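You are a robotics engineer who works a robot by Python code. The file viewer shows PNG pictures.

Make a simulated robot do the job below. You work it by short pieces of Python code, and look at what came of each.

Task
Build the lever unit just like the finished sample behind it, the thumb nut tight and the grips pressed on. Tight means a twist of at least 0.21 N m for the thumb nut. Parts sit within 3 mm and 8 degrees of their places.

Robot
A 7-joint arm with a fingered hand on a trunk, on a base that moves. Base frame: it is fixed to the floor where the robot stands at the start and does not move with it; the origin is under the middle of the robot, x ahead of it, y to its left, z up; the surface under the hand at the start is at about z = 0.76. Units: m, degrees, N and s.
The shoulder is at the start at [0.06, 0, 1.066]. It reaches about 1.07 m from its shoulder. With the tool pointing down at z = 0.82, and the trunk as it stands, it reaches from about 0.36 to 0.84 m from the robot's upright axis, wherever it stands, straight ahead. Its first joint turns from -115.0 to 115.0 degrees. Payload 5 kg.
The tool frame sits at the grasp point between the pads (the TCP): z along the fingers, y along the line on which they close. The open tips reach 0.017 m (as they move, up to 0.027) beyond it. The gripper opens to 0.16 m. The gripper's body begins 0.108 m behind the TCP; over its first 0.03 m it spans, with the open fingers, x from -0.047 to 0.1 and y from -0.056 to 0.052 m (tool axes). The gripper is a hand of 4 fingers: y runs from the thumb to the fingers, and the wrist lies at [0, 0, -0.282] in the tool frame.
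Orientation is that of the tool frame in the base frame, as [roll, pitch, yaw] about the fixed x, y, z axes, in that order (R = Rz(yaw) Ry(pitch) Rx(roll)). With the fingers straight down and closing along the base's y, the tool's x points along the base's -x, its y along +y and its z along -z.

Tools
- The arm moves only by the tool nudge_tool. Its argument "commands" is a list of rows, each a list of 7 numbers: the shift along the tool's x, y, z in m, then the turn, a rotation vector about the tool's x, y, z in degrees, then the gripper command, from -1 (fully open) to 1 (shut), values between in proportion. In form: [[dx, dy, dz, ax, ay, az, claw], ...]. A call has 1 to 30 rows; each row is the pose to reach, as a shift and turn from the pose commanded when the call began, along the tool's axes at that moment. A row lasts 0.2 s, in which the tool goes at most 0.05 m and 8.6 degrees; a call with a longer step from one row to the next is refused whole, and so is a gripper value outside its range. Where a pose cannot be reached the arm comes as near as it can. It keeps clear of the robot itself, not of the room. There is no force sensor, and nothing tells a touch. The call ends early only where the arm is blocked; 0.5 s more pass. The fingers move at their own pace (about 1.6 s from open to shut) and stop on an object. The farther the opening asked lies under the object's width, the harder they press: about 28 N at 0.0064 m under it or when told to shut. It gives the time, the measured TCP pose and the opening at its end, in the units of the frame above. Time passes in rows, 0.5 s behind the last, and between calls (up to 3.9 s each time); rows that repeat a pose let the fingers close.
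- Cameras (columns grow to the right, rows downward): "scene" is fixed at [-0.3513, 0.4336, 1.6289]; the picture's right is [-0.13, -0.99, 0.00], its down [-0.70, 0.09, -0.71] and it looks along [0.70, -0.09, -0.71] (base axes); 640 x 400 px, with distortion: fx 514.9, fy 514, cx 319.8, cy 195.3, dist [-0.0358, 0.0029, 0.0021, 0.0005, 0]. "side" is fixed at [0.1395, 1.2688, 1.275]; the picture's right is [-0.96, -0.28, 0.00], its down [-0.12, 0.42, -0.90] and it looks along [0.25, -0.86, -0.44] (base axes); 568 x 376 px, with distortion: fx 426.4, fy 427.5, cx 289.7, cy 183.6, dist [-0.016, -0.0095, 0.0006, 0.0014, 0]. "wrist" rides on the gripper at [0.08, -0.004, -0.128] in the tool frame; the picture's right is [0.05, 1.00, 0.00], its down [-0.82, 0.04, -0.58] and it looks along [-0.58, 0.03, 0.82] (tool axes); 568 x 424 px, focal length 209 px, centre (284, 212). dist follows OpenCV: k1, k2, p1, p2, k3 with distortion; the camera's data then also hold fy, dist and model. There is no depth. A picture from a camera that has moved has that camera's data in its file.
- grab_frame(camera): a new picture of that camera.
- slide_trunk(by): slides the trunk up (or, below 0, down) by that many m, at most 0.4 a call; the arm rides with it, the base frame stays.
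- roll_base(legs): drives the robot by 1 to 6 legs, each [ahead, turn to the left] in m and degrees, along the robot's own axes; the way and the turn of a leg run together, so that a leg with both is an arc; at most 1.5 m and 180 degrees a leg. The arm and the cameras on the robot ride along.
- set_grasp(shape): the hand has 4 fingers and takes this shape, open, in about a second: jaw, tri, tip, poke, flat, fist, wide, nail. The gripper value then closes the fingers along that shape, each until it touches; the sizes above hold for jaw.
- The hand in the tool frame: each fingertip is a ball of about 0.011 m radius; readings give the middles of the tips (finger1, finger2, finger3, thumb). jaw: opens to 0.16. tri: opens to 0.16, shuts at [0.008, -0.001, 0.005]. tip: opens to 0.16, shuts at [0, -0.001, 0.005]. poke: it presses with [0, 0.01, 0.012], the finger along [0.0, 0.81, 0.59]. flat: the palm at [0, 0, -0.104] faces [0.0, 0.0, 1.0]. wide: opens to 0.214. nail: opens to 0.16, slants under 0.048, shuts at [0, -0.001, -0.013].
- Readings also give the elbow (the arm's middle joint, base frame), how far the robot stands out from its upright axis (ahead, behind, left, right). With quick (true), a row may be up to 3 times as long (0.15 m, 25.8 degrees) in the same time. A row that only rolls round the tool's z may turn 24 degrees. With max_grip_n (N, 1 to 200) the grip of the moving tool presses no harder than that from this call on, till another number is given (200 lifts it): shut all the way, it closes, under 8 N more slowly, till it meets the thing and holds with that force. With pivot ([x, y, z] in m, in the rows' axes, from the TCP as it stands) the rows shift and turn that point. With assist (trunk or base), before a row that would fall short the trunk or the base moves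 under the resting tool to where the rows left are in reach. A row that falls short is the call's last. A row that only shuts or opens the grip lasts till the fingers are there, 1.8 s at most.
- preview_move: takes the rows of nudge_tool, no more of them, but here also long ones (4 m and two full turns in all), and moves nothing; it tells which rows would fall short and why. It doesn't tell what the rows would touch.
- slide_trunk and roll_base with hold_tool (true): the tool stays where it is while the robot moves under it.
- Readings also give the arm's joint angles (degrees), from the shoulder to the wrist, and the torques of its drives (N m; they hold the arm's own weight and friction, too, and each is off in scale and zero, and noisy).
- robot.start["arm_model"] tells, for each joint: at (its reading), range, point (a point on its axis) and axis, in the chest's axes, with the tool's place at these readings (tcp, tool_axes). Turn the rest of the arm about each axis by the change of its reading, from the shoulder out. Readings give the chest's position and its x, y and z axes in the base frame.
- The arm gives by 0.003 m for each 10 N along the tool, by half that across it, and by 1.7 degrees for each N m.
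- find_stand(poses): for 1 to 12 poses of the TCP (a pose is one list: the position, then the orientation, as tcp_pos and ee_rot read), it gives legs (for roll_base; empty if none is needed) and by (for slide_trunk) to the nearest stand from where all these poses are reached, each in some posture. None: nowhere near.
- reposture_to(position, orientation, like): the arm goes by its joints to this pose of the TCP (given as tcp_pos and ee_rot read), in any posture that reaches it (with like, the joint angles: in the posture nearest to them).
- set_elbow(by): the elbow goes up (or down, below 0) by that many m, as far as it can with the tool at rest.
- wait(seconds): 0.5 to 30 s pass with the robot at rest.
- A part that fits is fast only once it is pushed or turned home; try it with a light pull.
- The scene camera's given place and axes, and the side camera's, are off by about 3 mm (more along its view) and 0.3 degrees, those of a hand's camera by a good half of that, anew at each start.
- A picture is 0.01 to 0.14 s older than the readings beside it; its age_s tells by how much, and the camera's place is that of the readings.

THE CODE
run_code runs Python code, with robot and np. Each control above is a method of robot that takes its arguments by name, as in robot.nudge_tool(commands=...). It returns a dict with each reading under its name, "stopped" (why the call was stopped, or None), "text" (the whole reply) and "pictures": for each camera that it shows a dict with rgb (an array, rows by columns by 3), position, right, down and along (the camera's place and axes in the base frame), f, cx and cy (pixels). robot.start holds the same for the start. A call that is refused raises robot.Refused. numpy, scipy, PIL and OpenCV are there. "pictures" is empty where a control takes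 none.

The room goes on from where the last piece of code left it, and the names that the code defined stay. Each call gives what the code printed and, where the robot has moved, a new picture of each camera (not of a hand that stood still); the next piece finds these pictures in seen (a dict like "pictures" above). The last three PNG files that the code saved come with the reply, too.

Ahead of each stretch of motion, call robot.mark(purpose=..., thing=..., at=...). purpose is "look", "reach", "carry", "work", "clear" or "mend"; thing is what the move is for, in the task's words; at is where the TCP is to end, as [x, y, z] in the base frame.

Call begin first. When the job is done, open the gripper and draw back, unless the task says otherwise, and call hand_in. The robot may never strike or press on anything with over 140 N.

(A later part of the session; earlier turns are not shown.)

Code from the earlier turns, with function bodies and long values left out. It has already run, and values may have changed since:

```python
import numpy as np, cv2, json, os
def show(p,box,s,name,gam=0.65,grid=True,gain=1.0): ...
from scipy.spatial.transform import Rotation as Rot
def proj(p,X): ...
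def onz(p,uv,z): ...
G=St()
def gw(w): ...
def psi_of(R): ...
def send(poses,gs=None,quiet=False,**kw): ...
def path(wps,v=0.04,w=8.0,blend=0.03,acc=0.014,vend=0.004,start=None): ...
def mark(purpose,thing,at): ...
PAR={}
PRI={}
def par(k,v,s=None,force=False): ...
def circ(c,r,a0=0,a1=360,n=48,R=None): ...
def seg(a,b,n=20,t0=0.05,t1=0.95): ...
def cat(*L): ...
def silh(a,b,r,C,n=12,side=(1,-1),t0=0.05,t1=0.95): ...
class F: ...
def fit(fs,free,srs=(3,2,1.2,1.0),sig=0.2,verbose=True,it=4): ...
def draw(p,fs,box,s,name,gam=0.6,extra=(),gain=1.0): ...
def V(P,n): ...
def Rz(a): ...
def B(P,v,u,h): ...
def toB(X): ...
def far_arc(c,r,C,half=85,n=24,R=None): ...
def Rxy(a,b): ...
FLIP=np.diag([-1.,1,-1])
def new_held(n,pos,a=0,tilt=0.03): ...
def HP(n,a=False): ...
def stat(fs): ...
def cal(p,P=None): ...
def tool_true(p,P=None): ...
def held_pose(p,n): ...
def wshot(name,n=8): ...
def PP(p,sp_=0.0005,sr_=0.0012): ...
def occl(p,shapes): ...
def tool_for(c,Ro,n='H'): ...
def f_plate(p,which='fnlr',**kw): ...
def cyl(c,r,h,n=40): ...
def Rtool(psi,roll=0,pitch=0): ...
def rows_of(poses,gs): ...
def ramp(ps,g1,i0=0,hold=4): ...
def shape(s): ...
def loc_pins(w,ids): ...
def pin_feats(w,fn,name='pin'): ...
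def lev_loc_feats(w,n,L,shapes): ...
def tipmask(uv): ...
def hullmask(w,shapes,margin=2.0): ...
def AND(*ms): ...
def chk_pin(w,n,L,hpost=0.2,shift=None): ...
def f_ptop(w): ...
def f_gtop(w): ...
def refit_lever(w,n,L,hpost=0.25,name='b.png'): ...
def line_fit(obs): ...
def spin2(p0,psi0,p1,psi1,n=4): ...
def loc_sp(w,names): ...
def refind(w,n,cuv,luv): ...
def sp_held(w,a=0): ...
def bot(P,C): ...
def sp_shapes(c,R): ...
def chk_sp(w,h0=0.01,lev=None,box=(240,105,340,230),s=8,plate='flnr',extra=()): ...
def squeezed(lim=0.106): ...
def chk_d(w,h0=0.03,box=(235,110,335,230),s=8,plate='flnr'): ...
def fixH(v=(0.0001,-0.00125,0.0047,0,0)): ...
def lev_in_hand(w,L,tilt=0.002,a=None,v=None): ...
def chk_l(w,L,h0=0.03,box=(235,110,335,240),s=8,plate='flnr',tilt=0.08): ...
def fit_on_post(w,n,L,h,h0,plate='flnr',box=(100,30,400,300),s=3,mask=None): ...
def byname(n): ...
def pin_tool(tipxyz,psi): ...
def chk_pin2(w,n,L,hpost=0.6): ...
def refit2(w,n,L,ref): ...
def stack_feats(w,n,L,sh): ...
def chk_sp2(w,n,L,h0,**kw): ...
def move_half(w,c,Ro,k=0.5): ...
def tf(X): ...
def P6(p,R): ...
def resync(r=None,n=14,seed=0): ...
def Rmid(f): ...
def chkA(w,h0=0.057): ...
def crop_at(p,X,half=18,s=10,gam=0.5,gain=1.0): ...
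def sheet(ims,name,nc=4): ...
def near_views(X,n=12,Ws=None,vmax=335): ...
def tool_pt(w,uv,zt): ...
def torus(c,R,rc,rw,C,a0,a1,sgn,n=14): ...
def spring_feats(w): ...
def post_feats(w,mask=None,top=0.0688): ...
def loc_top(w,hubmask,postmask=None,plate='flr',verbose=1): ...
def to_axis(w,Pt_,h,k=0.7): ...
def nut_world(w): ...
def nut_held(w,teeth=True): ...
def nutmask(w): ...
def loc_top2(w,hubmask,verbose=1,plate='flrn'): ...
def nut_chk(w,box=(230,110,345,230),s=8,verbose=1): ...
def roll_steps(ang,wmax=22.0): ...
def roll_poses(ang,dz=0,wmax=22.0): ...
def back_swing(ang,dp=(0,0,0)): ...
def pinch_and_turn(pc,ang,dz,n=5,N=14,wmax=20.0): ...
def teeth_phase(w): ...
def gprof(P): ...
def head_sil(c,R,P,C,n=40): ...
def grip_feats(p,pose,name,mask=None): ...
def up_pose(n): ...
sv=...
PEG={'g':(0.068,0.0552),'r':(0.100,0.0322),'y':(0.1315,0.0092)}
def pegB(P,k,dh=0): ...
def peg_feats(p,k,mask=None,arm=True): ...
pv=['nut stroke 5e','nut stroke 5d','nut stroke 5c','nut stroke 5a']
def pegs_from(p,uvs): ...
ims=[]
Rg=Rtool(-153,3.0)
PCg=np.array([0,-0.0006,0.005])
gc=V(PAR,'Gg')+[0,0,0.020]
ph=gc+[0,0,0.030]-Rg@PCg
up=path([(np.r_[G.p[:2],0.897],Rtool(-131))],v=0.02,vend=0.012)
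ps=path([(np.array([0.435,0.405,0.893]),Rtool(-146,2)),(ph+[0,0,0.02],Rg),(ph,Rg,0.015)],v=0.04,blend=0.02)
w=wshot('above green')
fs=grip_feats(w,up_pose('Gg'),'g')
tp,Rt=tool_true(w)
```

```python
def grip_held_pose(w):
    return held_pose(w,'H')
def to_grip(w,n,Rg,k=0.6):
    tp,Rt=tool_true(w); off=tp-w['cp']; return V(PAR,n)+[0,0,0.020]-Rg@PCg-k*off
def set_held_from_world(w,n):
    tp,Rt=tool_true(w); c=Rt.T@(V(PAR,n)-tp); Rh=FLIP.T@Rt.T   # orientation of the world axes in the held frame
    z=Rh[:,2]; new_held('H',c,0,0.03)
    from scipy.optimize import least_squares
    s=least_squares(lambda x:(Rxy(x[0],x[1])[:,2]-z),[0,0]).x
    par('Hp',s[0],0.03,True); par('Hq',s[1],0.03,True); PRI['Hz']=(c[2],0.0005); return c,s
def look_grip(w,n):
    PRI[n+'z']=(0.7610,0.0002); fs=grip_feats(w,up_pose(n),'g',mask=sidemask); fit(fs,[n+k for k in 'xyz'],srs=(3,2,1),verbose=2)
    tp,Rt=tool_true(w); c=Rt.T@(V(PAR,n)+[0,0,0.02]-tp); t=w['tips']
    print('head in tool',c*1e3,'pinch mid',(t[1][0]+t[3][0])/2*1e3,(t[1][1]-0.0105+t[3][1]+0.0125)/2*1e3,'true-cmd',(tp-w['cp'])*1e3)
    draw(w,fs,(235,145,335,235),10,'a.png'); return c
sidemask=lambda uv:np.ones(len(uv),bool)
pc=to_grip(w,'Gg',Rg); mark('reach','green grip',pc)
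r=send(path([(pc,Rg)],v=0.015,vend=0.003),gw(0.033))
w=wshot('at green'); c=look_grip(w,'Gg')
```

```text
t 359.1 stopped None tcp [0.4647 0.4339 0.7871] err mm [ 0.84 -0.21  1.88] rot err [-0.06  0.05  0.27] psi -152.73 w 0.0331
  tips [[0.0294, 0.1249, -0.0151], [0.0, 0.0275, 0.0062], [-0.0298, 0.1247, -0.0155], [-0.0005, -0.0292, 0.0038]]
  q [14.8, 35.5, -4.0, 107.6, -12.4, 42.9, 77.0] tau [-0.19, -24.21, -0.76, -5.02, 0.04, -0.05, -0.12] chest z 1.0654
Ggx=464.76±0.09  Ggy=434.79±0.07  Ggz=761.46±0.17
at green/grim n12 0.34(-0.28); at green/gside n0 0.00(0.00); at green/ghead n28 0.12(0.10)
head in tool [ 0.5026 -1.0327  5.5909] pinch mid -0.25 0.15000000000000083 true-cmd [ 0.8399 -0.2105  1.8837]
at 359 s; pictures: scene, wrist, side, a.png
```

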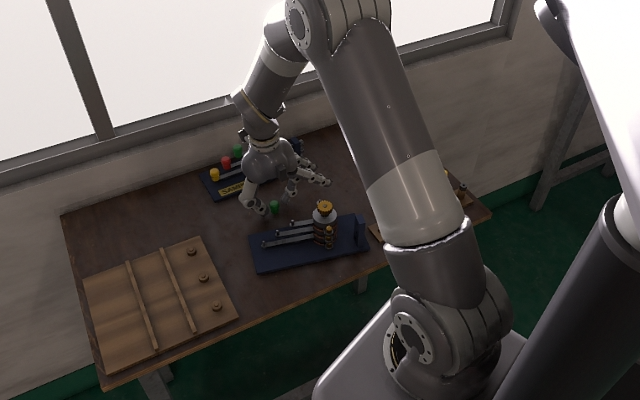

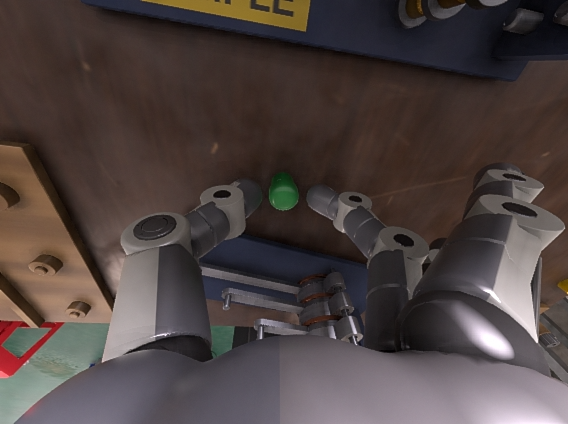

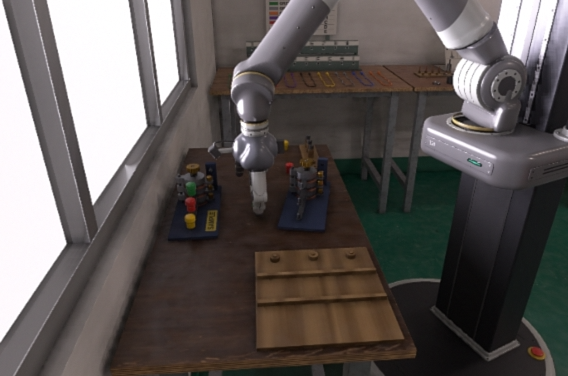

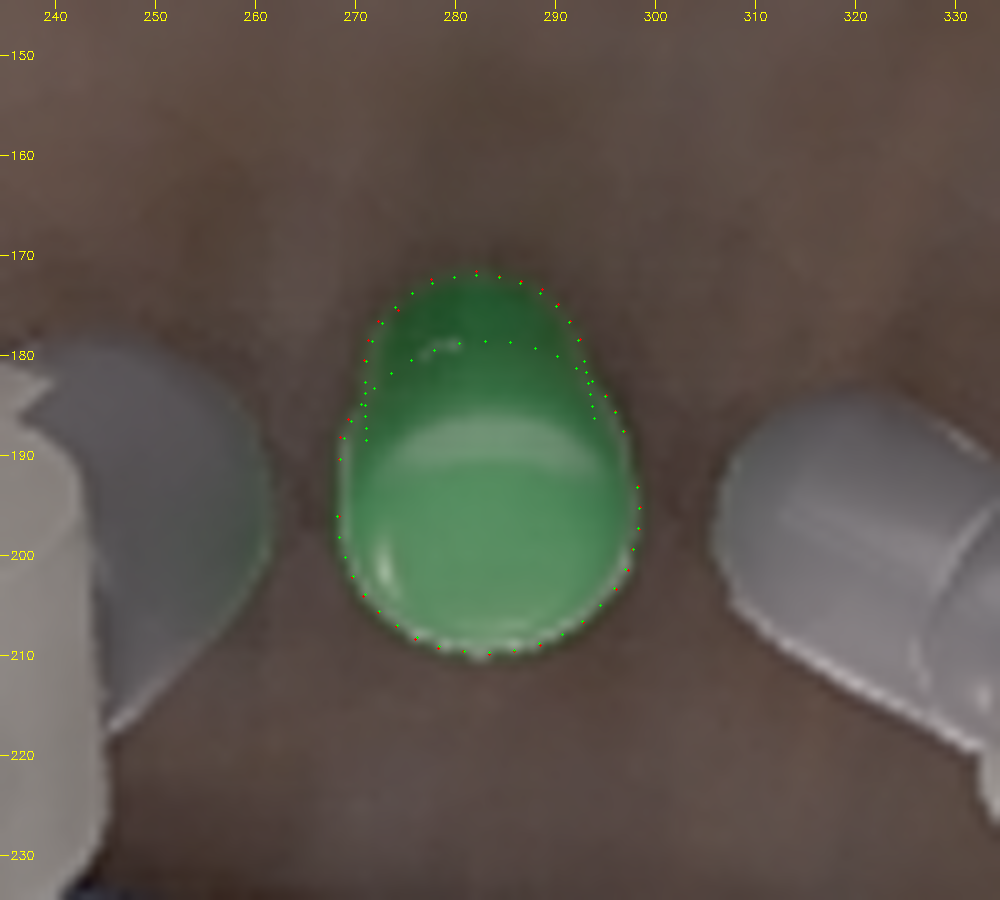

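```python
def pick_grip(w,n,c,name,N=26):
    c0,s=set_held_from_world(w,n)
    d=np.array([np.clip(0.6*(c[0]+0.0001),-0.001,0.001),np.clip(0.7*(c[1]+0.0003),-0.0015,0.0015),0])
    pc=G.p+G.R@d+[0,0,-np.clip(c[2]-0.005,-0.001,0.001)*0.7]
    r=send([(pc,G.R.copy())]*9,1,max_grip_n=N)
    return c0,s
def fit_held_grip(w,verbose=2,box=(245,150,325,225),s=12):
    m=lambda uv:np.abs(uv[:,1]-196.5)>7.5
    fs=grip_feats(w,held_pose(w,'H'),'h',mask=m)
    fit(fs,['Hx','Hy','Hz','Hp','Hq'],srs=(3,2,1.2,1),verbose=verbose)
    draw(w,fs,box,s,'a.png'); return fs
c0,s0=pick_grip(w,'Gg',c,'green'); print(c0*1e3,np.degrees(s0))
w=wshot('grip green'); tp,Rt=tool_true(w)
zb=(Rt.T@(V(PAR,'Gg')-tp))[2]; PAR['Hz']=zb; PRI['Hz']=(zb,0.0004); print('zb',zb)
fs=fit_held_grip(w); c_,R_=held_pose(w,'H')(PAR); print('tilt world',np.degrees(R_[:2,2]))
```

```text
t 361.9 stopped None tcp [0.4648 0.435  0.7855] err mm [0.94 0.22 0.75] rot err [-0.02 -0.05  0.18] psi -152.82 w 0.0173
  tips [[0.0297, 0.0948, 0.0046], [-0.0008, 0.0186, 0.0055], [-0.0304, 0.0951, 0.0043], [0.0002, -0.0205, 0.0022]]
  q [14.7, 35.6, -4.0, 107.5, -12.3, 42.8, 77.1] tau [-0.24, -23.83, -0.68, -4.96, -0.03, 0.09, -0.11] chest z 1.0654
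[ 0.5279 -2.0896 25.5629] [-3.0293  0.0726]
zb 0.02403147550875616
Hx=0.41±0.16  Hy=-1.02±0.07  Hz=23.70±0.35  Hp=-62.77±5.45  Hq=40.98±9.18
grip green/hrim n14 0.07(-0.00); grip green/hside n2 0.09(0.07); grip green/hhead n16 0.07(0.03)
tilt world [-1.8685 -1.5825]
at 362 s; pictures: scene, wrist, side, a.png
```

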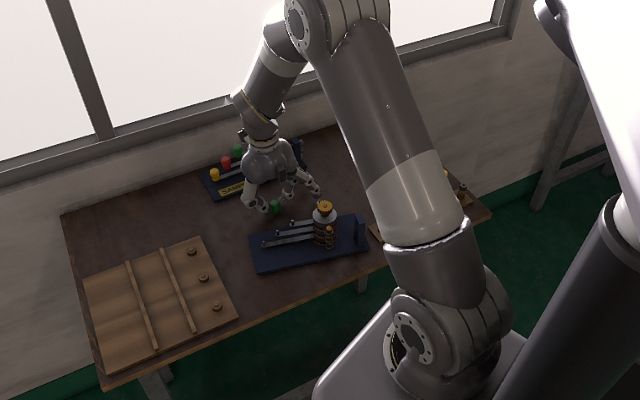

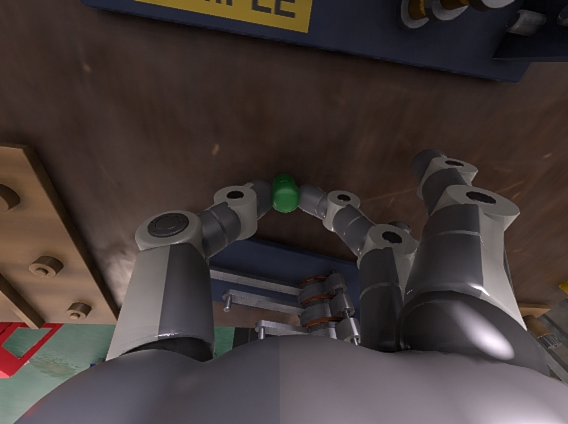

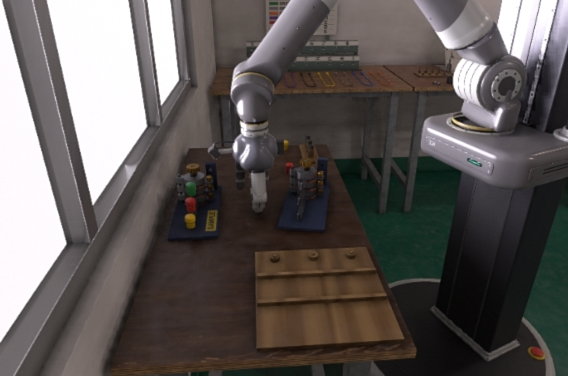

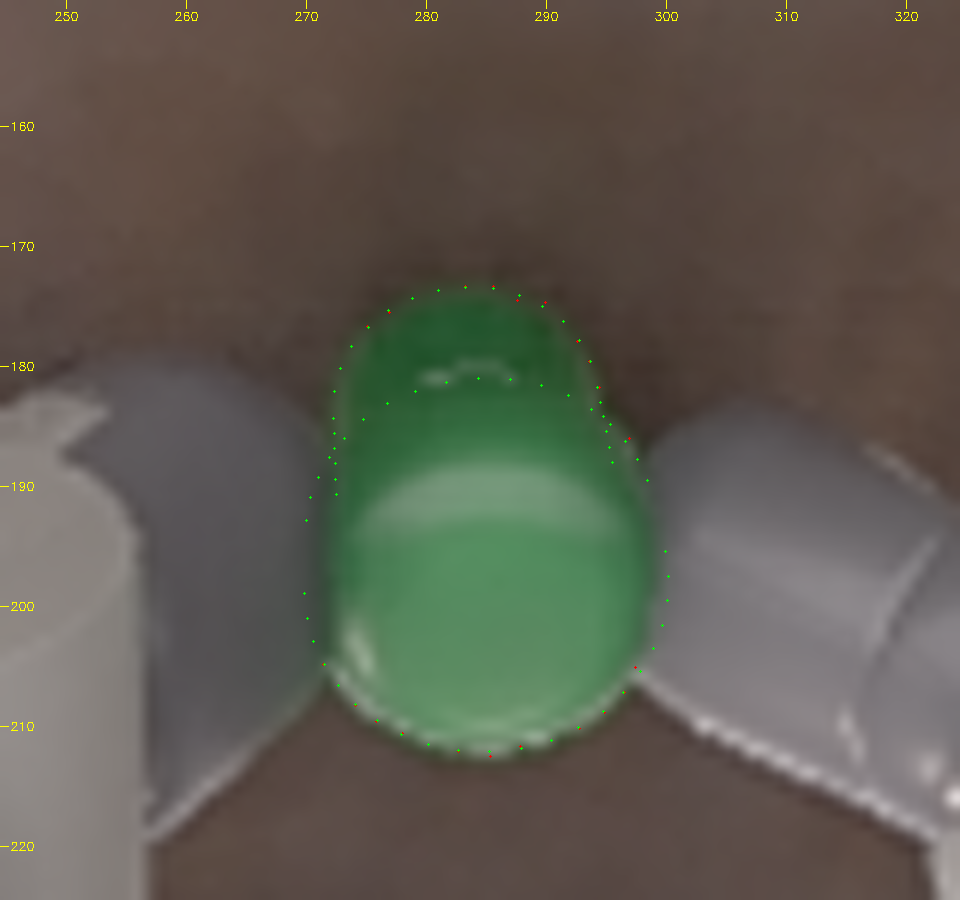

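```python
keep={k:(PAR[k],PRI.get(k)) for k in HP('H',1)}
wa=byname('at green'); c0,s=set_held_from_world(wa,'Gg'); f_=fit_held_grip(wa,verbose=1); BIAS=np.array([PAR['Hp']-s[0],PAR['Hq']-s[1]]); DB=V(PAR,'H')-c0; print('bias deg',np.degrees(BIAS),'pos',DB*1e3)
for k,(v_,p_) in keep.items():
    PAR[k]=v_
    if p_: PRI[k]=p_
def unbias(): PAR['Hp']-=BIAS[0]; PAR['Hq']-=BIAS[1]
unbias(); print(V(PAR,'H')*1e3,np.degrees([PAR['Hp'],PAR['Hq']]))
def Ro_for(psi):
    """upright part orientation for which the tool yaw is psi"""
    R=Rz(0.0); _,Rt=tool_for(np.zeros(3),R); return Rz(np.radians(psi-psi_of(Rt)))
Rog=Ro_for(-98)
pt,Rt=tool_for(pegB(PAR,'g',0.011+0.024),Rog); print(pt,psi_of(Rt))
mark('carry','green grip',pt-[0,0,0.035])
wps=[(G.p+[0,0,0.03],G.R.copy(),0.02),(np.array([0.43,0.425,0.878]),Rtool(-126,3)),(pt+[0.008,0.003,0.006],Rtool(-101,3)),(pt,Rt,0.012)]
ps=path(wps,v=0.04,blend=0.015); print(len(ps))
for p_,R_ in ps: print((toB(p_)*1e3).round(1),round(psi_of(R_),1))
r=send(ps)
w=wshot('green over peg')
PRI['Hz']=(PAR['Hz'],0.0004); fs=fit_held_grip(w); unbias()
show(w,(200,0,400,250),4,'b.png')
```

```text
Hx=1.30±0.17  Hy=-2.22±0.07  Hz=24.75±0.37  Hp=-54.41±5.38  Hq=19.24±8.53
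bias deg [-0.0883  1.0296] pos [ 0.7729 -0.1313 -0.8124]
[ 0.4086 -1.0233 23.703 ] [-3.5083  1.3187]
[0.3632 0.4001 0.8842] -98.0
11
[108.4  87.8  27. ] -153.0
[106.5  87.5  46.5] -151.5
[99.  86.5 61.5] -145.8
[89.  85.2 79.5] -138.0
[78.9 83.9 97.8] -130.2
[ 64.6  81.3 109.5] -122.4
[ 45.4  77.3 113.3] -114.6
[ 27.3  73.5 116.9] -107.2
[ 15.2  70.9 119. ] -102.3
[  8.5  69.5 117.4] -99.7
[  3.6  68.5 113.9] -98.0
t 364.4 stopped None tcp [0.3632 0.3999 0.8841] err mm [-0.01 -0.22 -0.11] rot err [-0.08  0.    0.08] psi -97.91 w 0.0173
  tips [[0.0297, 0.0948, 0.0046], [-0.0008, 0.0186, 0.0055], [-0.0304, 0.0951, 0.0043], [0.0002, -0.0205, 0.0022]]
  q [22.2, 12.3, 6.2, 126.8, -18.9, 45.4, 27.8] tau [-0.17, -16.23, 0.24, -6.39, -0.08, -0.01, -0.08] chest z 1.0653
Hx=0.22±0.17  Hy=-0.94±0.08  Hz=23.57±0.37  Hp=-35.37±6.49  Hq=-13.44±8.64
green over peg/hrim n14 0.14(0.06); green over peg/hside n0 0.00(0.00); green over peg/hhead n15 0.23(0.05)
at 364 s; pictures: scene, wrist, side, a.png, b.png
```

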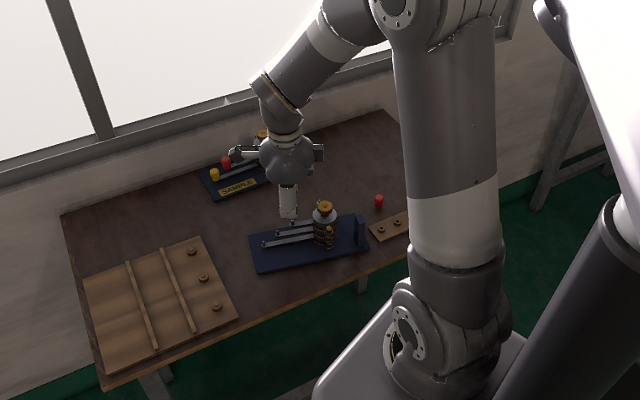

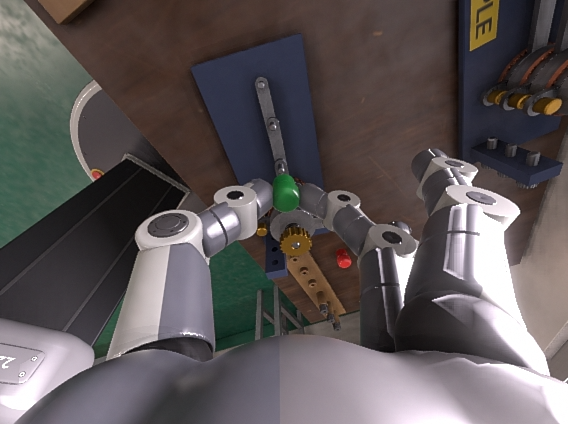

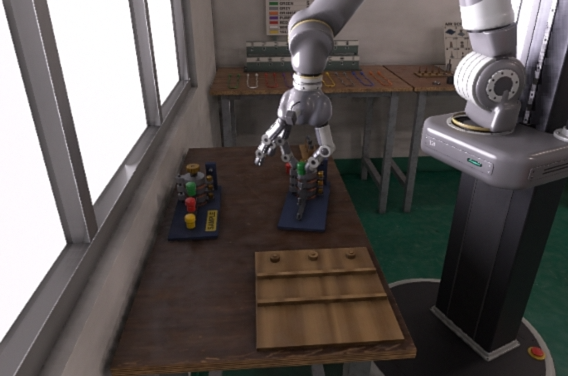

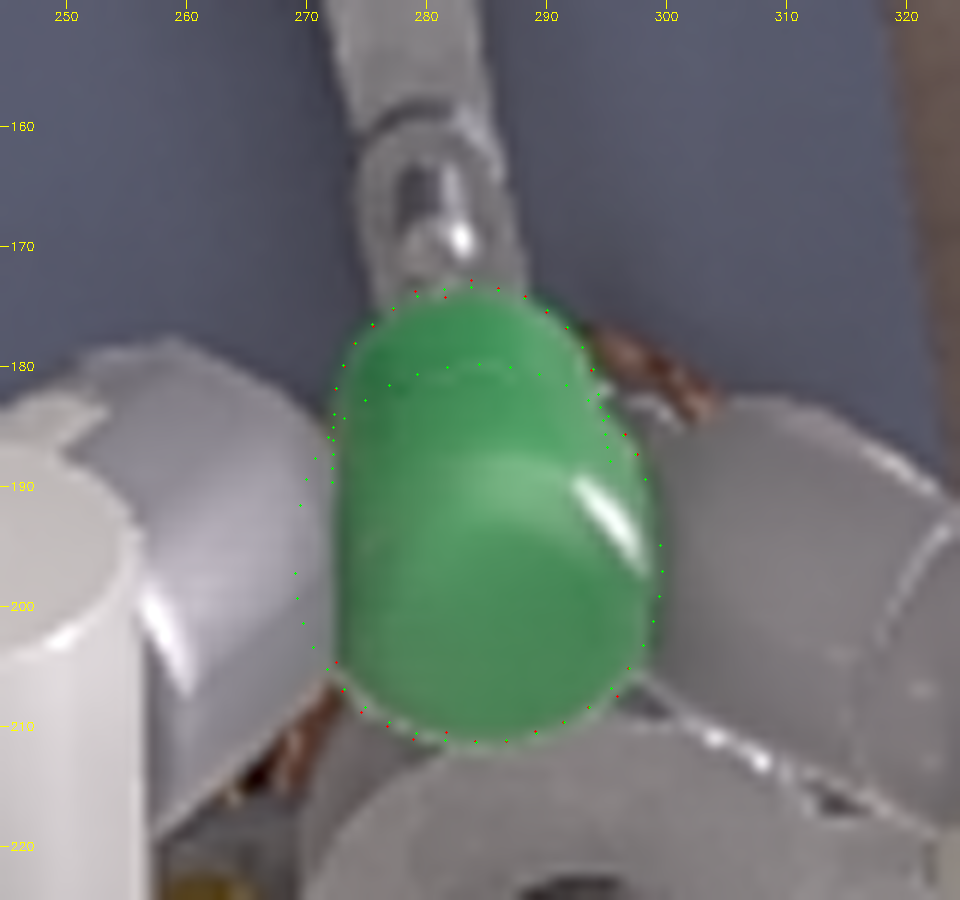

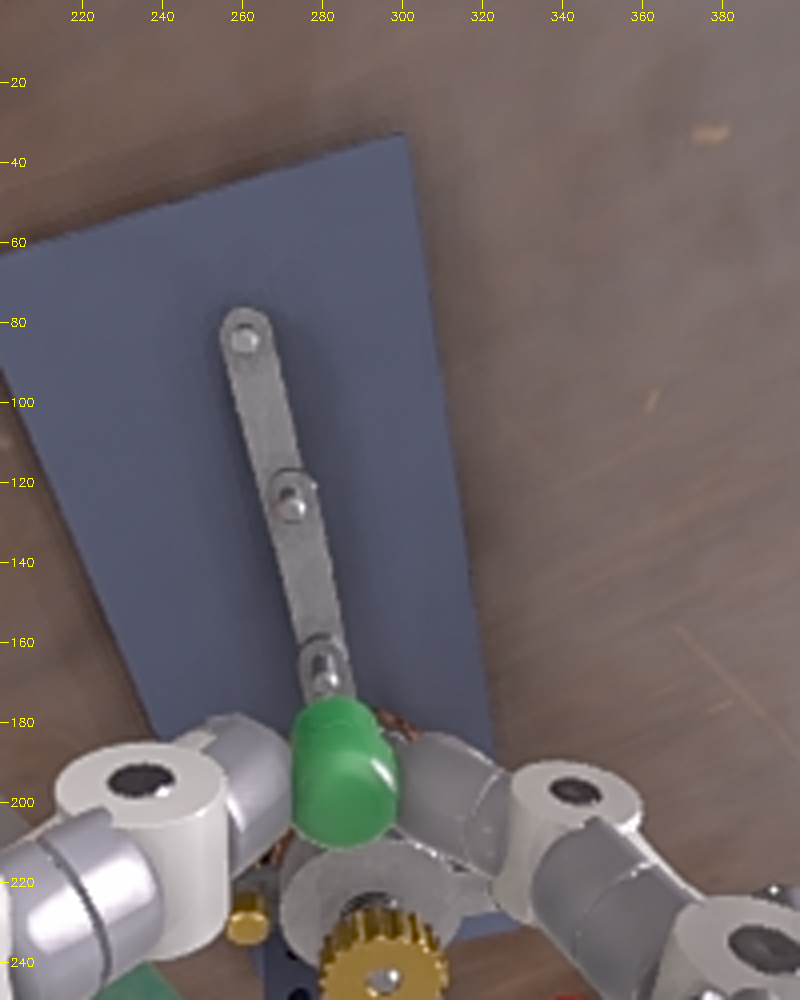

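```python
print(PAR['arm_w'])
par('end_r',PAR['arm_w'],0.0005,True)
def lev_feats(p,k,mask=None,peg=True,back=0.027):
    def frame(P):
        a=B(P,0,0,P['P'+k+'h']); b=pegB(P,k); d=(b-a)/np.linalg.norm(b-a); return b,d,np.cross(d,[0,0,1.])
    def arms(P,C): b,d,e=frame(P); return cat(*[seg(b-d*back+s*e*P['arm_w'],b-d*0.007+s*e*P['arm_w'],8) for s in(1,-1)])
    def end(P,C): b,d,e=frame(P); return circ(b,P['end_r'],-85,85,12,np.c_[d,-e,[0,0,1]])
    def top(P,C): return circ(pegB(P,k,P['peg_h']-0.0003),P['peg_r'],n=14)
    def sides(P,C): return silh(pegB(P,k),pegB(P,k,P['peg_h']),P['peg_r'],C,4,t0=0.1,t1=0.6)
    fs=[F(p,arms,name='arm'+k,mask=mask,w=0.7),F(p,end,name='end'+k,mask=mask,w=0.7)]
    if peg: fs+=[F(p,top,name='top'+k,mask=mask,w=0.4),F(p,sides,name='side'+k,mask=mask,w=0.4)]
    return fs
def held_mask(w):
    c,R=held_pose(w,'H')(PAR); return occl(w,[np.vstack([circ(c,0.009,R=R)[0],circ(c+R[:,2]*0.022,0.0112,R=R)[0]])])
def loc_plate(w,plate='fln',extra=(),free=(),verbose=1):
    ks=PP(w,0.0015,0.0012); PRI[w['name']+'_dz']=(0,0.0007)
    g=f_plate(w,plate); m=held_mask(w)
    for f in g: f.mask=m; f.w=0.4
    g+=list(extra); fit(g,ks+list(free),srs=(3,2,1.2,1),verbose=verbose)
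    if verbose: stat(g); print('true-cmd',(tool_true(w)[0]-w['cp'])*1e3)
    return g
par('nut_h',0.0937,0.0004,True)
def nut_feat(w): return [F(w,lambda P,C:circ(B(P,0.0001,0.0002,P['nut_h']),P['n_ri'],n=16),name='nutbore',w=0.7)]
m=lambda uv:(uv[:,1]<172.5)
lf=sum([lev_feats(w,k,m) for k in 'gry'],[])
g=loc_plate(w,extra=nut_feat(w))
g=loc_plate(w,extra=nut_feat(w)+lf,free=['P'+k+a for k in 'gry' for a in 'vu']+['end_r'])
c,R=held_pose(w,'H')(PAR); print('grip bottom',toB(c)*1e3,'tilt',np.degrees(Rz(PAR['Ba']).T@R[:,2])[:2])
draw(w,g,(240,65,320,185),9,'a.png'); draw(w,g,(180,20,340,270),4,'b.png')
```

```text
0.006020698028655996
green over peg_dx=0.74±0.13  green over peg_dy=-0.33±0.17  green over peg_dz=-0.84±0.17  green over peg_rx=-0.19±1.19  green over peg_ry=0.48±1.02  green over peg_rz=0.26±0.96
green over peg/plf n24 0.25(0.06); green over peg/pll n20 0.24(0.13); green over peg/pln n18 0.11(-0.11); green over peg/nutbore n16 0.32(0.32)
true-cmd [ 0.7365 -0.5499 -0.9556]
green over peg_dx=0.72±0.13  green over peg_dy=-0.29±0.16  green over peg_dz=-0.88±0.17  green over peg_rx=-0.34±1.17  green over peg_ry=0.57±1.01  green over peg_rz=0.08±0.95  Pgv=4.04±0.14  Pgu=67.83±0.18  Prv=5.09±0.12  Pru=99.92±0.15  Pyv=3.12±0.12  Pyu=131.63±0.14  end_r=6.15±0.08
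green over peg/plf n24 0.25(0.10); green over peg/pll n20 0.27(0.18); green over peg/pln n18 0.09(-0.09); green over peg/nutbore n16 0.33(0.33); green over peg/armg n1 0.21(-0.21); green over peg/endg n12 0.15(0.03); green over peg/topg n10 0.32(0.32); green over peg/sideg n8 0.60(-0.41); green over peg/armr n16 0.17(-0.05); green over peg/endr n11 0.24(-0.12); green over peg/topr n14 0.18(0.16); green over peg/sider n7 0.22(-0.22); green over peg/army n16 0.07(-0.01); green over peg/endy n12 0.14(-0.05); green over peg/topy n12 0.24(0.24); green over peg/sidey n8 0.43(-0.43)
true-cmd [ 0.7096 -0.5126 -0.9958]
grip bottom [ 4.6218 67.3506 89.3449] tilt [-0.5735  3.5234]
at 364 s; pictures: a.png, b.png
```

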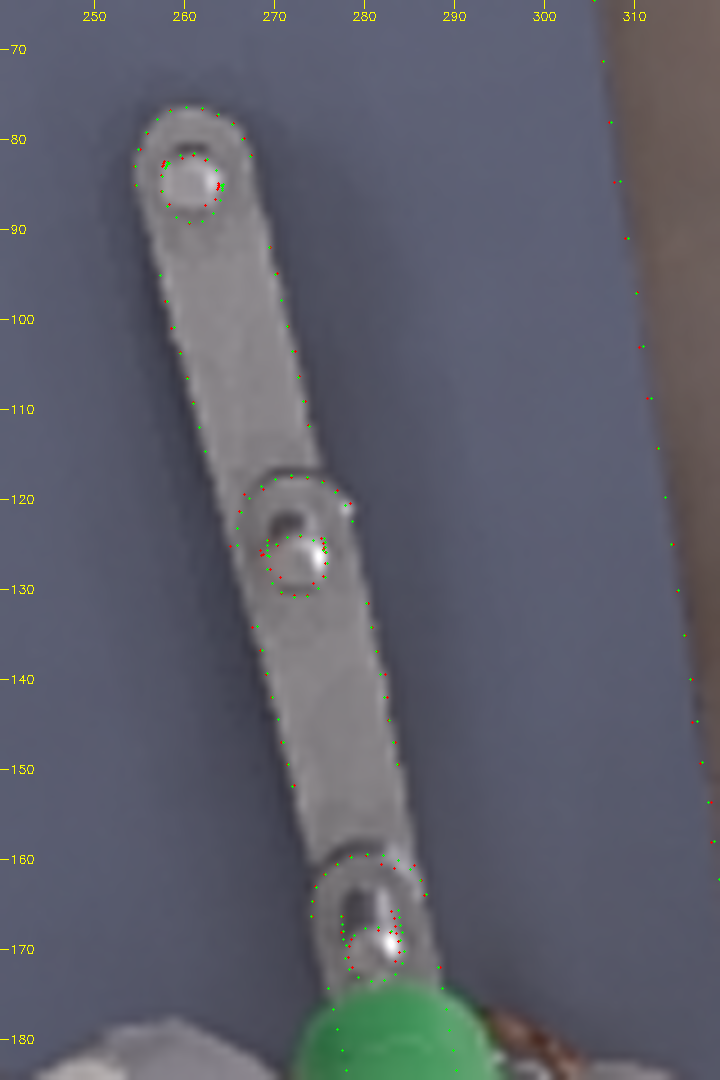

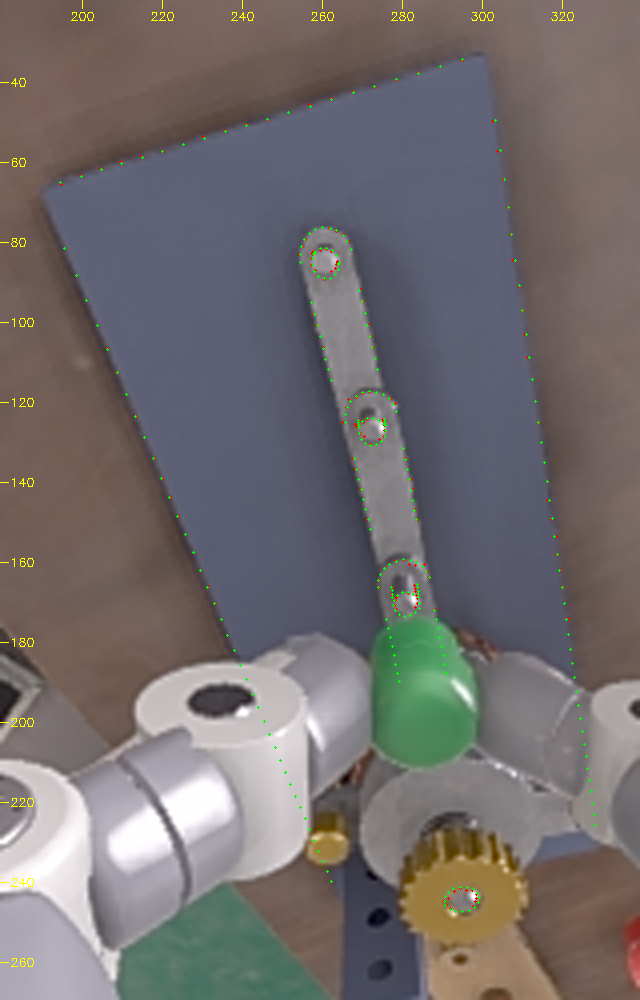

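```python
PAR['Hq']=np.radians(-0.1); PAR['Hp']=np.radians(-2.9); PAR['Hx']=0.0003; PAR['Hy']=-0.001; PAR['Hz']=0.0237
HG={k:PAR[k] for k in HP('H',1)}
def chk_grip(w,k,others,verbose=1,box=(245,140,325,225),s=11,fitH=True,plate='fln',nut=True):
    if fitH:
        for kk,v in HG.items(): par(kk,v,None,True)
        PRI['Hz']=(HG['Hz'],0.0004); PRI['Hp']=(HG['Hp'],0.02); PRI['Hq']=(HG['Hq']+BIAS[1],0.02); PRI['Hx']=(HG['Hx'],0.002); PRI['Hy']=(HG['Hy'],0.002)
        fs=fit_held_grip(w,verbose=verbose); unbias()
    else: fs=[]
    m=held_mask(w); lf=sum([lev_feats(w,o,m) for o in others],[])
    g=loc_plate(w,plate,extra=(nut_feat(w) if nut else [])+lf,verbose=verbose)
    c,R=held_pose(w,'H')(PAR); d=(toB(c)-toB(pegB(PAR,k)))*1e3
    print('grip bottom',(toB(c)*1e3).round(2),'rel peg foot',d.round(2),'tilt',np.degrees(Rz(PAR['Ba']).T@R[:,2])[:2].round(1))
    draw(w,fs+g+lev_feats(w,k,peg=False)[1:],box,s,'a.png'); return g
p1,R1=move_half(w,pegB(PAR,'g',0.011+0.002),Rog,0.7); print((p1-G.p)*1e3,np.degrees(Rot.from_matrix(R1@G.R.T).as_rotvec()))
r=send(path([(p1,R1)],v=0.008,vend=0.002))
w=wshot('green at peg'); g=chk_grip(w,'g','ry')
```

```text
[ -0.2402  -0.5072 -21.3075] [ 1.5866  0.3697 -0.0515]
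t 365.4 stopped None tcp [0.3635 0.3995 0.8621] err mm [ 0.57 -0.1  -0.79] rot err [-0.12 -0.12  0.1 ] psi -98.03 w 0.0173
  tips [[0.0297, 0.0948, 0.0046], [-0.0008, 0.0186, 0.0055], [-0.0304, 0.0951, 0.0043], [0.0002, -0.0205, 0.0022]]
  q [23.4, 14.5, 6.3, 127.9, -16.0, 40.9, 27.0] tau [0.24, -17.1, 0.35, -5.42, 0.14, -0.17, -0.05] chest z 1.0654
Hx=0.38±0.16  Hy=-1.01±0.07  Hz=23.47±0.34  Hp=-65.66±5.70  Hq=31.76±8.79
green at peg_dx=0.53±0.07  green at peg_dy=-0.80±0.10  green at peg_dz=-0.82±0.15  green at peg_rx=-0.18±1.10  green at peg_ry=0.04±0.99  green at peg_rz=0.06±0.84
green at peg/plf n22 0.47(0.47); green at peg/pll n20 0.39(0.29); green at peg/pln n15 0.33(-0.33); green at peg/nutbore n16 0.42(0.24); green at peg/armr n16 0.15(0.03); green at peg/endr n12 0.18(0.08); green at peg/topr n14 0.16(0.05); green at peg/sider n8 0.88(0.31); green at peg/army n16 0.10(-0.05); green at peg/endy n12 0.08(0.00); green at peg/topy n14 0.29(0.29); green at peg/sidey n8 0.46(-0.46)
true-cmd [ 1.0931 -0.8969 -1.609 ]
grip bottom [ 4.62 67.27 67.52] rel peg foot [ 0.58 -0.56 12.32] tilt [ 0.3 -1. ]
at 365 s; pictures: scene, wrist, side, a.png
```

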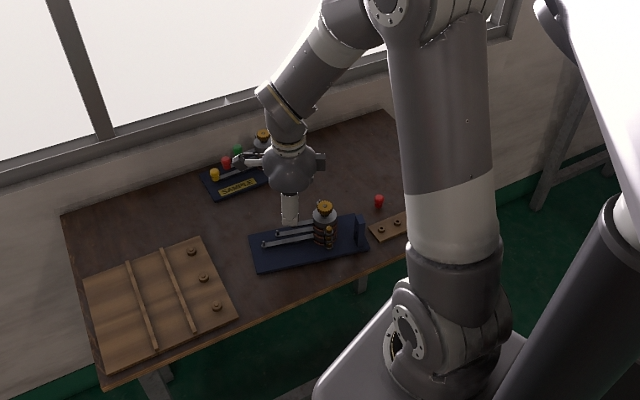

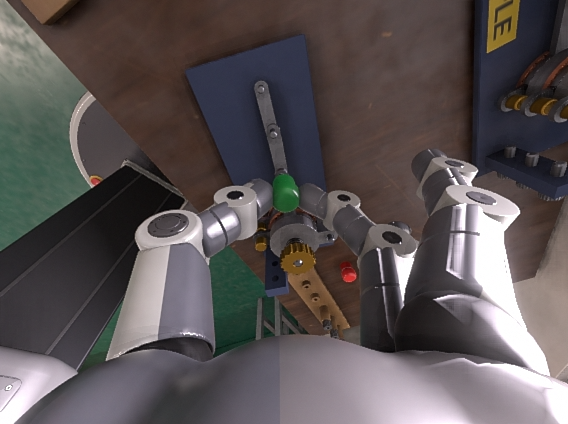

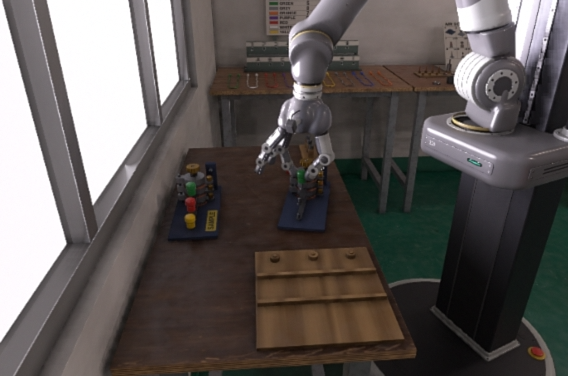

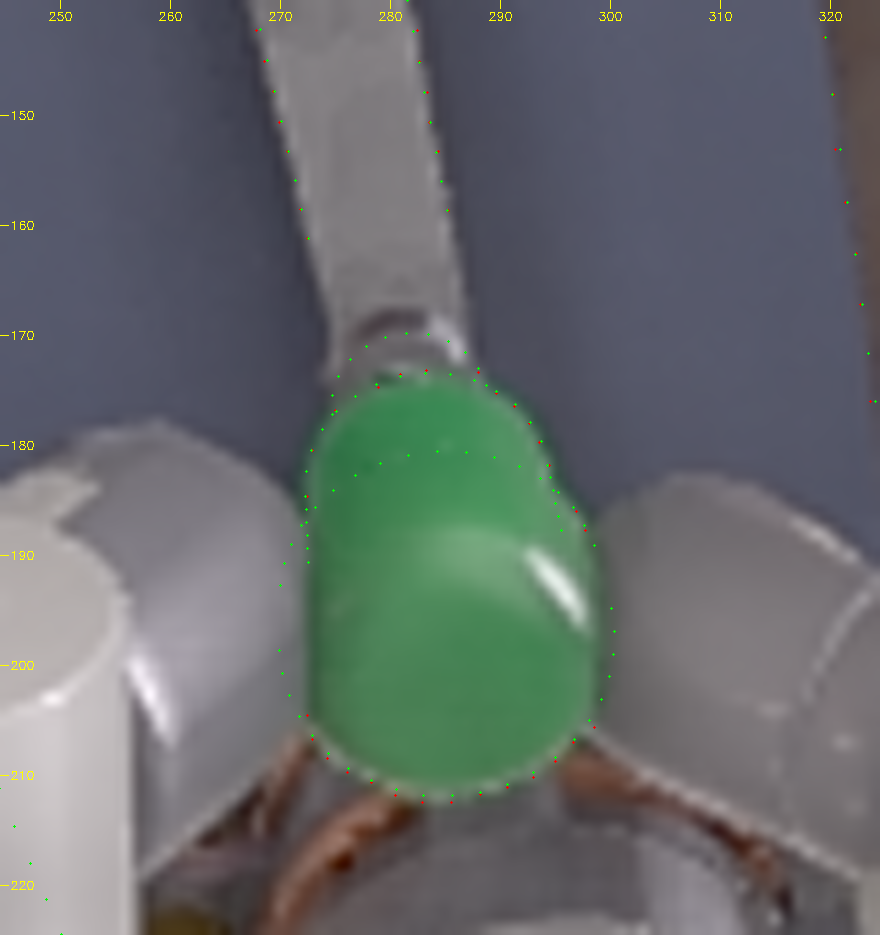

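```python
def go_rel(w,k,h,kk=0.8):
    c,R=held_pose(w,'H')(PAR); d=pegB(PAR,k,h)-c; d[:2]*=kk; return w['cp']+d
p1=go_rel(w,'g',0.0055)
r=send([(np.r_[p1[:2],G.p[2]],G.R.copy())]+path([(p1,G.R.copy())],v=0.002,vend=0.0015,start=(np.r_[p1[:2],G.p[2]],G.R)))
w=wshot('green half on'); g=chk_grip(w,'g','ry')
```

```text
t 366.7 stopped None tcp [0.3628 0.3991 0.8571] err mm [ 0.42 -0.88  1.01] rot err [-0.09 -0.16  0.02] psi -98.11 w 0.0173
  tips [[0.0297, 0.0948, 0.0046], [-0.0008, 0.0186, 0.0055], [-0.0304, 0.0951, 0.0043], [0.0002, -0.0205, 0.0022]]
  q [23.2, 15.0, 6.2, 128.2, -15.9, 39.8, 27.6] tau [0.05, -16.35, 0.22, -5.06, 0.1, -0.15, -0.05] chest z 1.0654
Hx=0.25±0.16  Hy=-1.00±0.07  Hz=23.50±0.34  Hp=-65.38±5.63  Hq=26.87±8.59
green half on_dx=0.35±0.07  green half on_dy=-0.06±0.10  green half on_dz=-0.36±0.14  green half on_rx=-0.05±1.09  green half on_ry=0.49±0.97  green half on_rz=1.00±0.83
green half on/plf n21 0.27(0.27); green half on/pll n20 0.27(0.15); green half on/pln n15 0.12(-0.12); green half on/nutbore n14 0.25(0.22); green half on/armr n16 0.14(0.00); green half on/endr n12 0.46(-0.46); green half on/topr n14 0.17(0.10); green half on/sider n7 0.22(-0.22); green half on/army n16 0.07(-0.03); green half on/endy n12 0.06(0.02); green half on/topy n14 0.25(0.25); green half on/sidey n8 0.76(0.25)
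true-cmd [ 0.7656 -0.9452  0.654 ]
grip bottom [ 3.8  67.61 62.93] rel peg foot [-0.24 -0.22  7.73] tilt [ 0.4 -0.8]
at 367 s; pictures: scene, wrist, side, a.png
```

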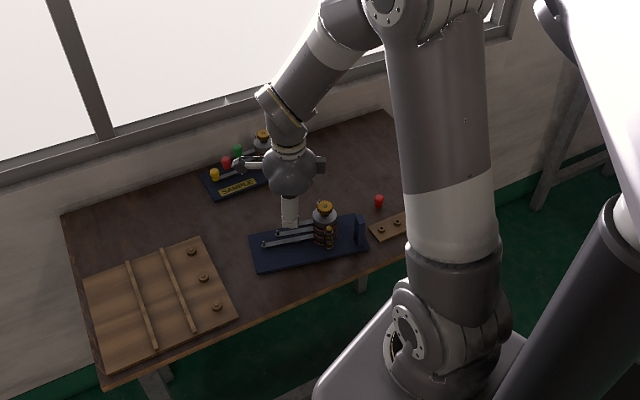

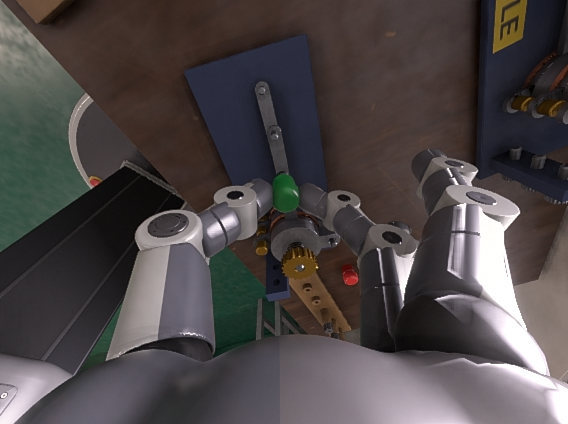

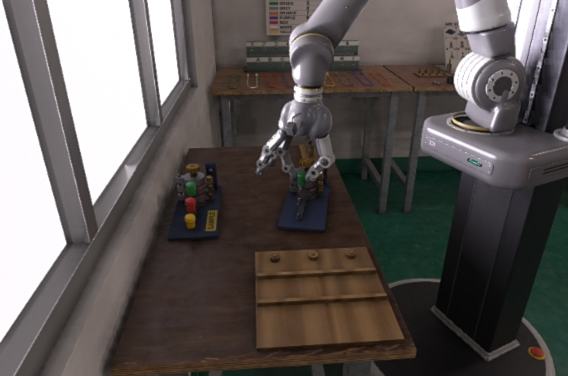

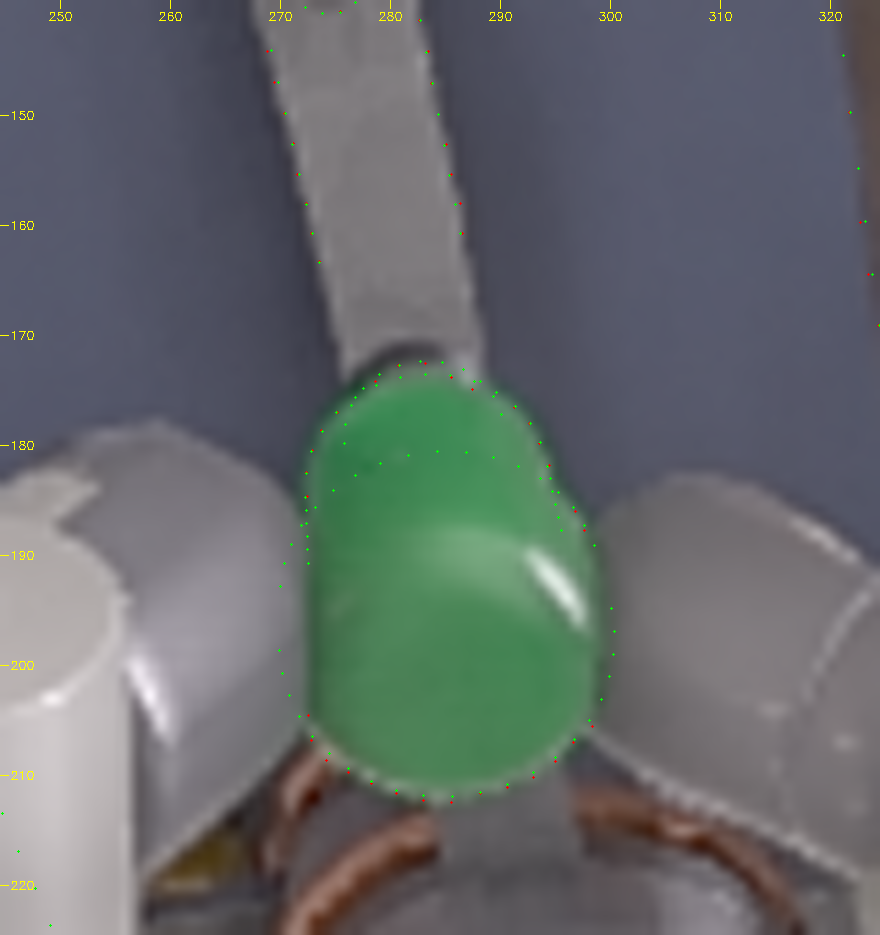

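```python
p1=go_rel(w,'g',-0.0005,0.3)
mark('work','green grip',p1)
r=send(path([(p1,G.R.copy())],v=0.002,vend=0.0015))
w=wshot('green on'); g=chk_grip(w,'g','ry')
```

```text
t 367.9 stopped None tcp [0.3619 0.3999 0.8491] err mm [-0.55 -0.19  1.22] rot err [-0.14 -0.13 -0.06] psi -98.19 w 0.0173
  tips [[0.0297, 0.0948, 0.0046], [-0.0008, 0.0186, 0.0055], [-0.0304, 0.0951, 0.0043], [0.0002, -0.0205, 0.0022]]
  q [23.0, 16.0, 6.0, 128.4, -15.9, 38.6, 28.3] tau [-0.53, -15.9, 0.74, -5.17, 0.23, -0.32, -0.09] chest z 1.0654
Hx=-0.23±0.17  Hy=-0.82±0.07  Hz=23.64±0.35  Hp=-48.51±5.42  Hq=18.56±8.61
green on_dx=1.08±0.06  green on_dy=-0.47±0.09  green on_dz=-0.44±0.13  green on_rx=0.20±1.09  green on_ry=0.34±0.99  green on_rz=0.49±0.84
green on/plf n20 0.69(0.69); green on/pll n20 0.35(0.31); green on/pln n14 0.33(-0.33); green on/nutbore n15 0.43(0.07); green on/armr n16 0.11(0.06); green on/endr n11 0.32(-0.08); green on/topr n14 0.21(-0.05); green on/sider n8 0.57(-0.40); green on/army n16 0.07(-0.02); green on/endy n12 0.14(0.13); green on/topy n14 0.15(0.15); green on/sidey n6 0.46(-0.46)
true-cmd [ 0.5325 -0.6575  0.7865]
grip bottom [ 3.72 67.47 54.7 ] rel peg foot [-0.33 -0.36 -0.5 ] tilt [-0.4 -0. ]
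at 368 s; pictures: scene, wrist, side, a.png
```

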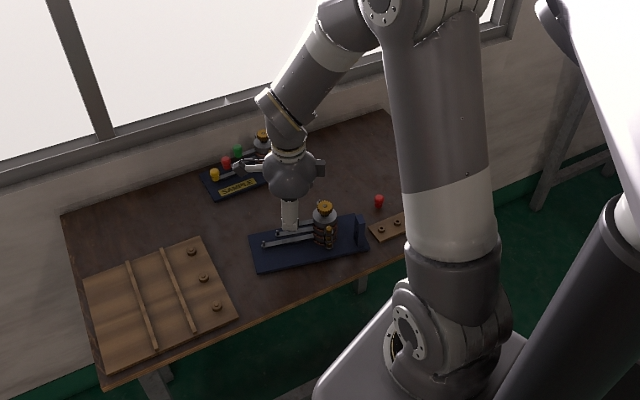

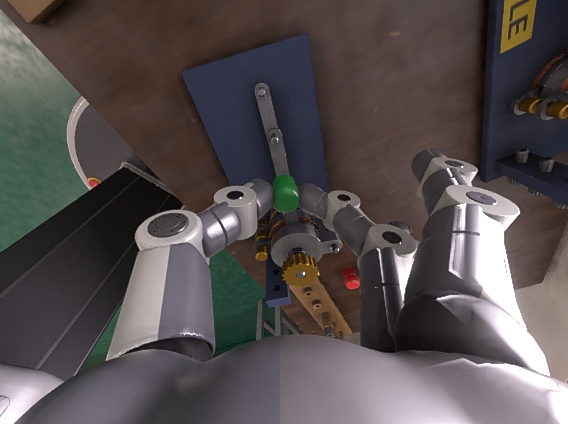

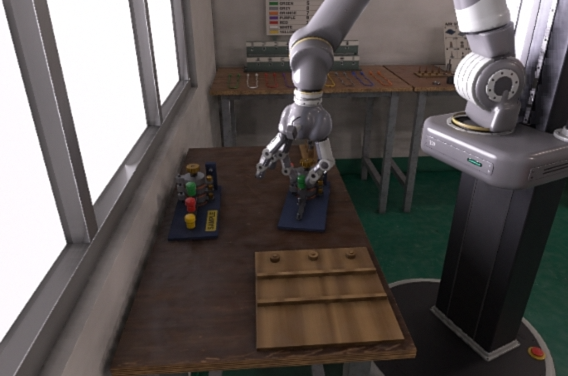

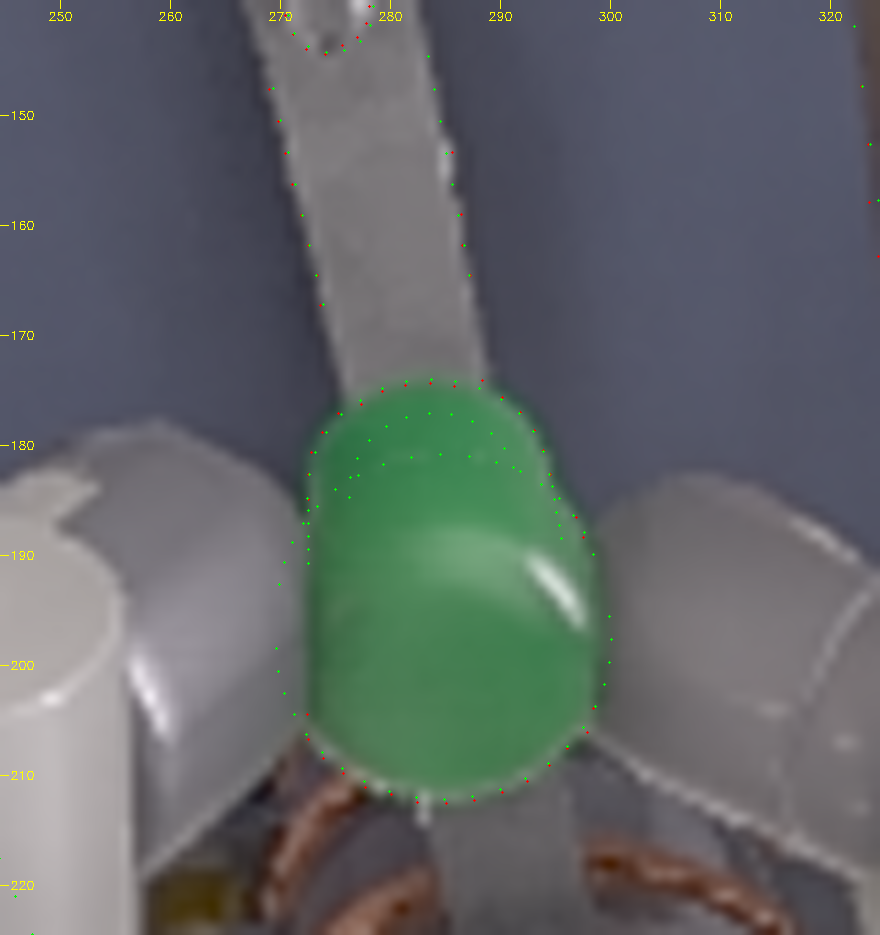

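```python
pz0=G.p.copy(); tau0=np.array(G.r['joint torques'])
r=send(path([(G.p+[0,0,-0.005],G.R.copy())],v=0.002,vend=0.001))
print('dtau',np.array(G.r['joint torques'])-tau0)
w=wshot('green pressed'); HG0=dict(HG); g=chk_grip(w,'g','ry')
```

```text
t 368.6 stopped None tcp [0.3623 0.4    0.849 ] err mm [-0.16 -0.05  6.2 ] rot err [-0.1  -0.32  0.08] psi -98.05 w 0.0176
  tips [[0.0297, 0.0948, 0.0046], [0.0004, 0.0176, 0.0056], [-0.0304, 0.0951, 0.0043], [0.0001, -0.0188, 0.003]]
  q [22.8, 16.1, 5.9, 128.4, -15.9, 38.3, 28.6] tau [-1.67, -12.7, 1.55, -2.87, 0.45, -0.68, -0.07] chest z 1.0649
dtau [-1.14  3.2   0.81  2.3   0.22 -0.36  0.02]
Hx=-0.54±0.16  Hy=-0.74±0.07  Hz=23.58±0.35  Hp=-57.23±5.49  Hq=21.44±8.50
green pressed_dx=0.56±0.07  green pressed_dy=-0.57±0.09  green pressed_dz=-0.80±0.13  green pressed_rx=-0.34±1.07  green pressed_ry=0.05±1.01  green pressed_rz=-0.21±0.86
green pressed/plf n20 0.50(0.50); green pressed/pll n20 0.28(0.24); green pressed/pln n14 0.25(-0.25); green pressed/nutbore n16 0.48(0.48); green pressed/armr n16 0.11(0.03); green pressed/endr n11 0.35(-0.13); green pressed/topr n14 0.10(0.06); green pressed/sider n8 0.70(-0.37); green pressed/army n16 0.08(-0.04); green pressed/endy n12 0.12(0.10); green pressed/topy n14 0.15(0.15); green pressed/sidey n7 0.51(-0.51)
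true-cmd [ 0.3947 -0.6163  5.3951]
grip bottom [ 3.66 67.2  54.37] rel peg foot [-0.38 -0.63 -0.83] tilt [-0.1 -0.3]
at 369 s; pictures: scene, wrist, side, a.png
```

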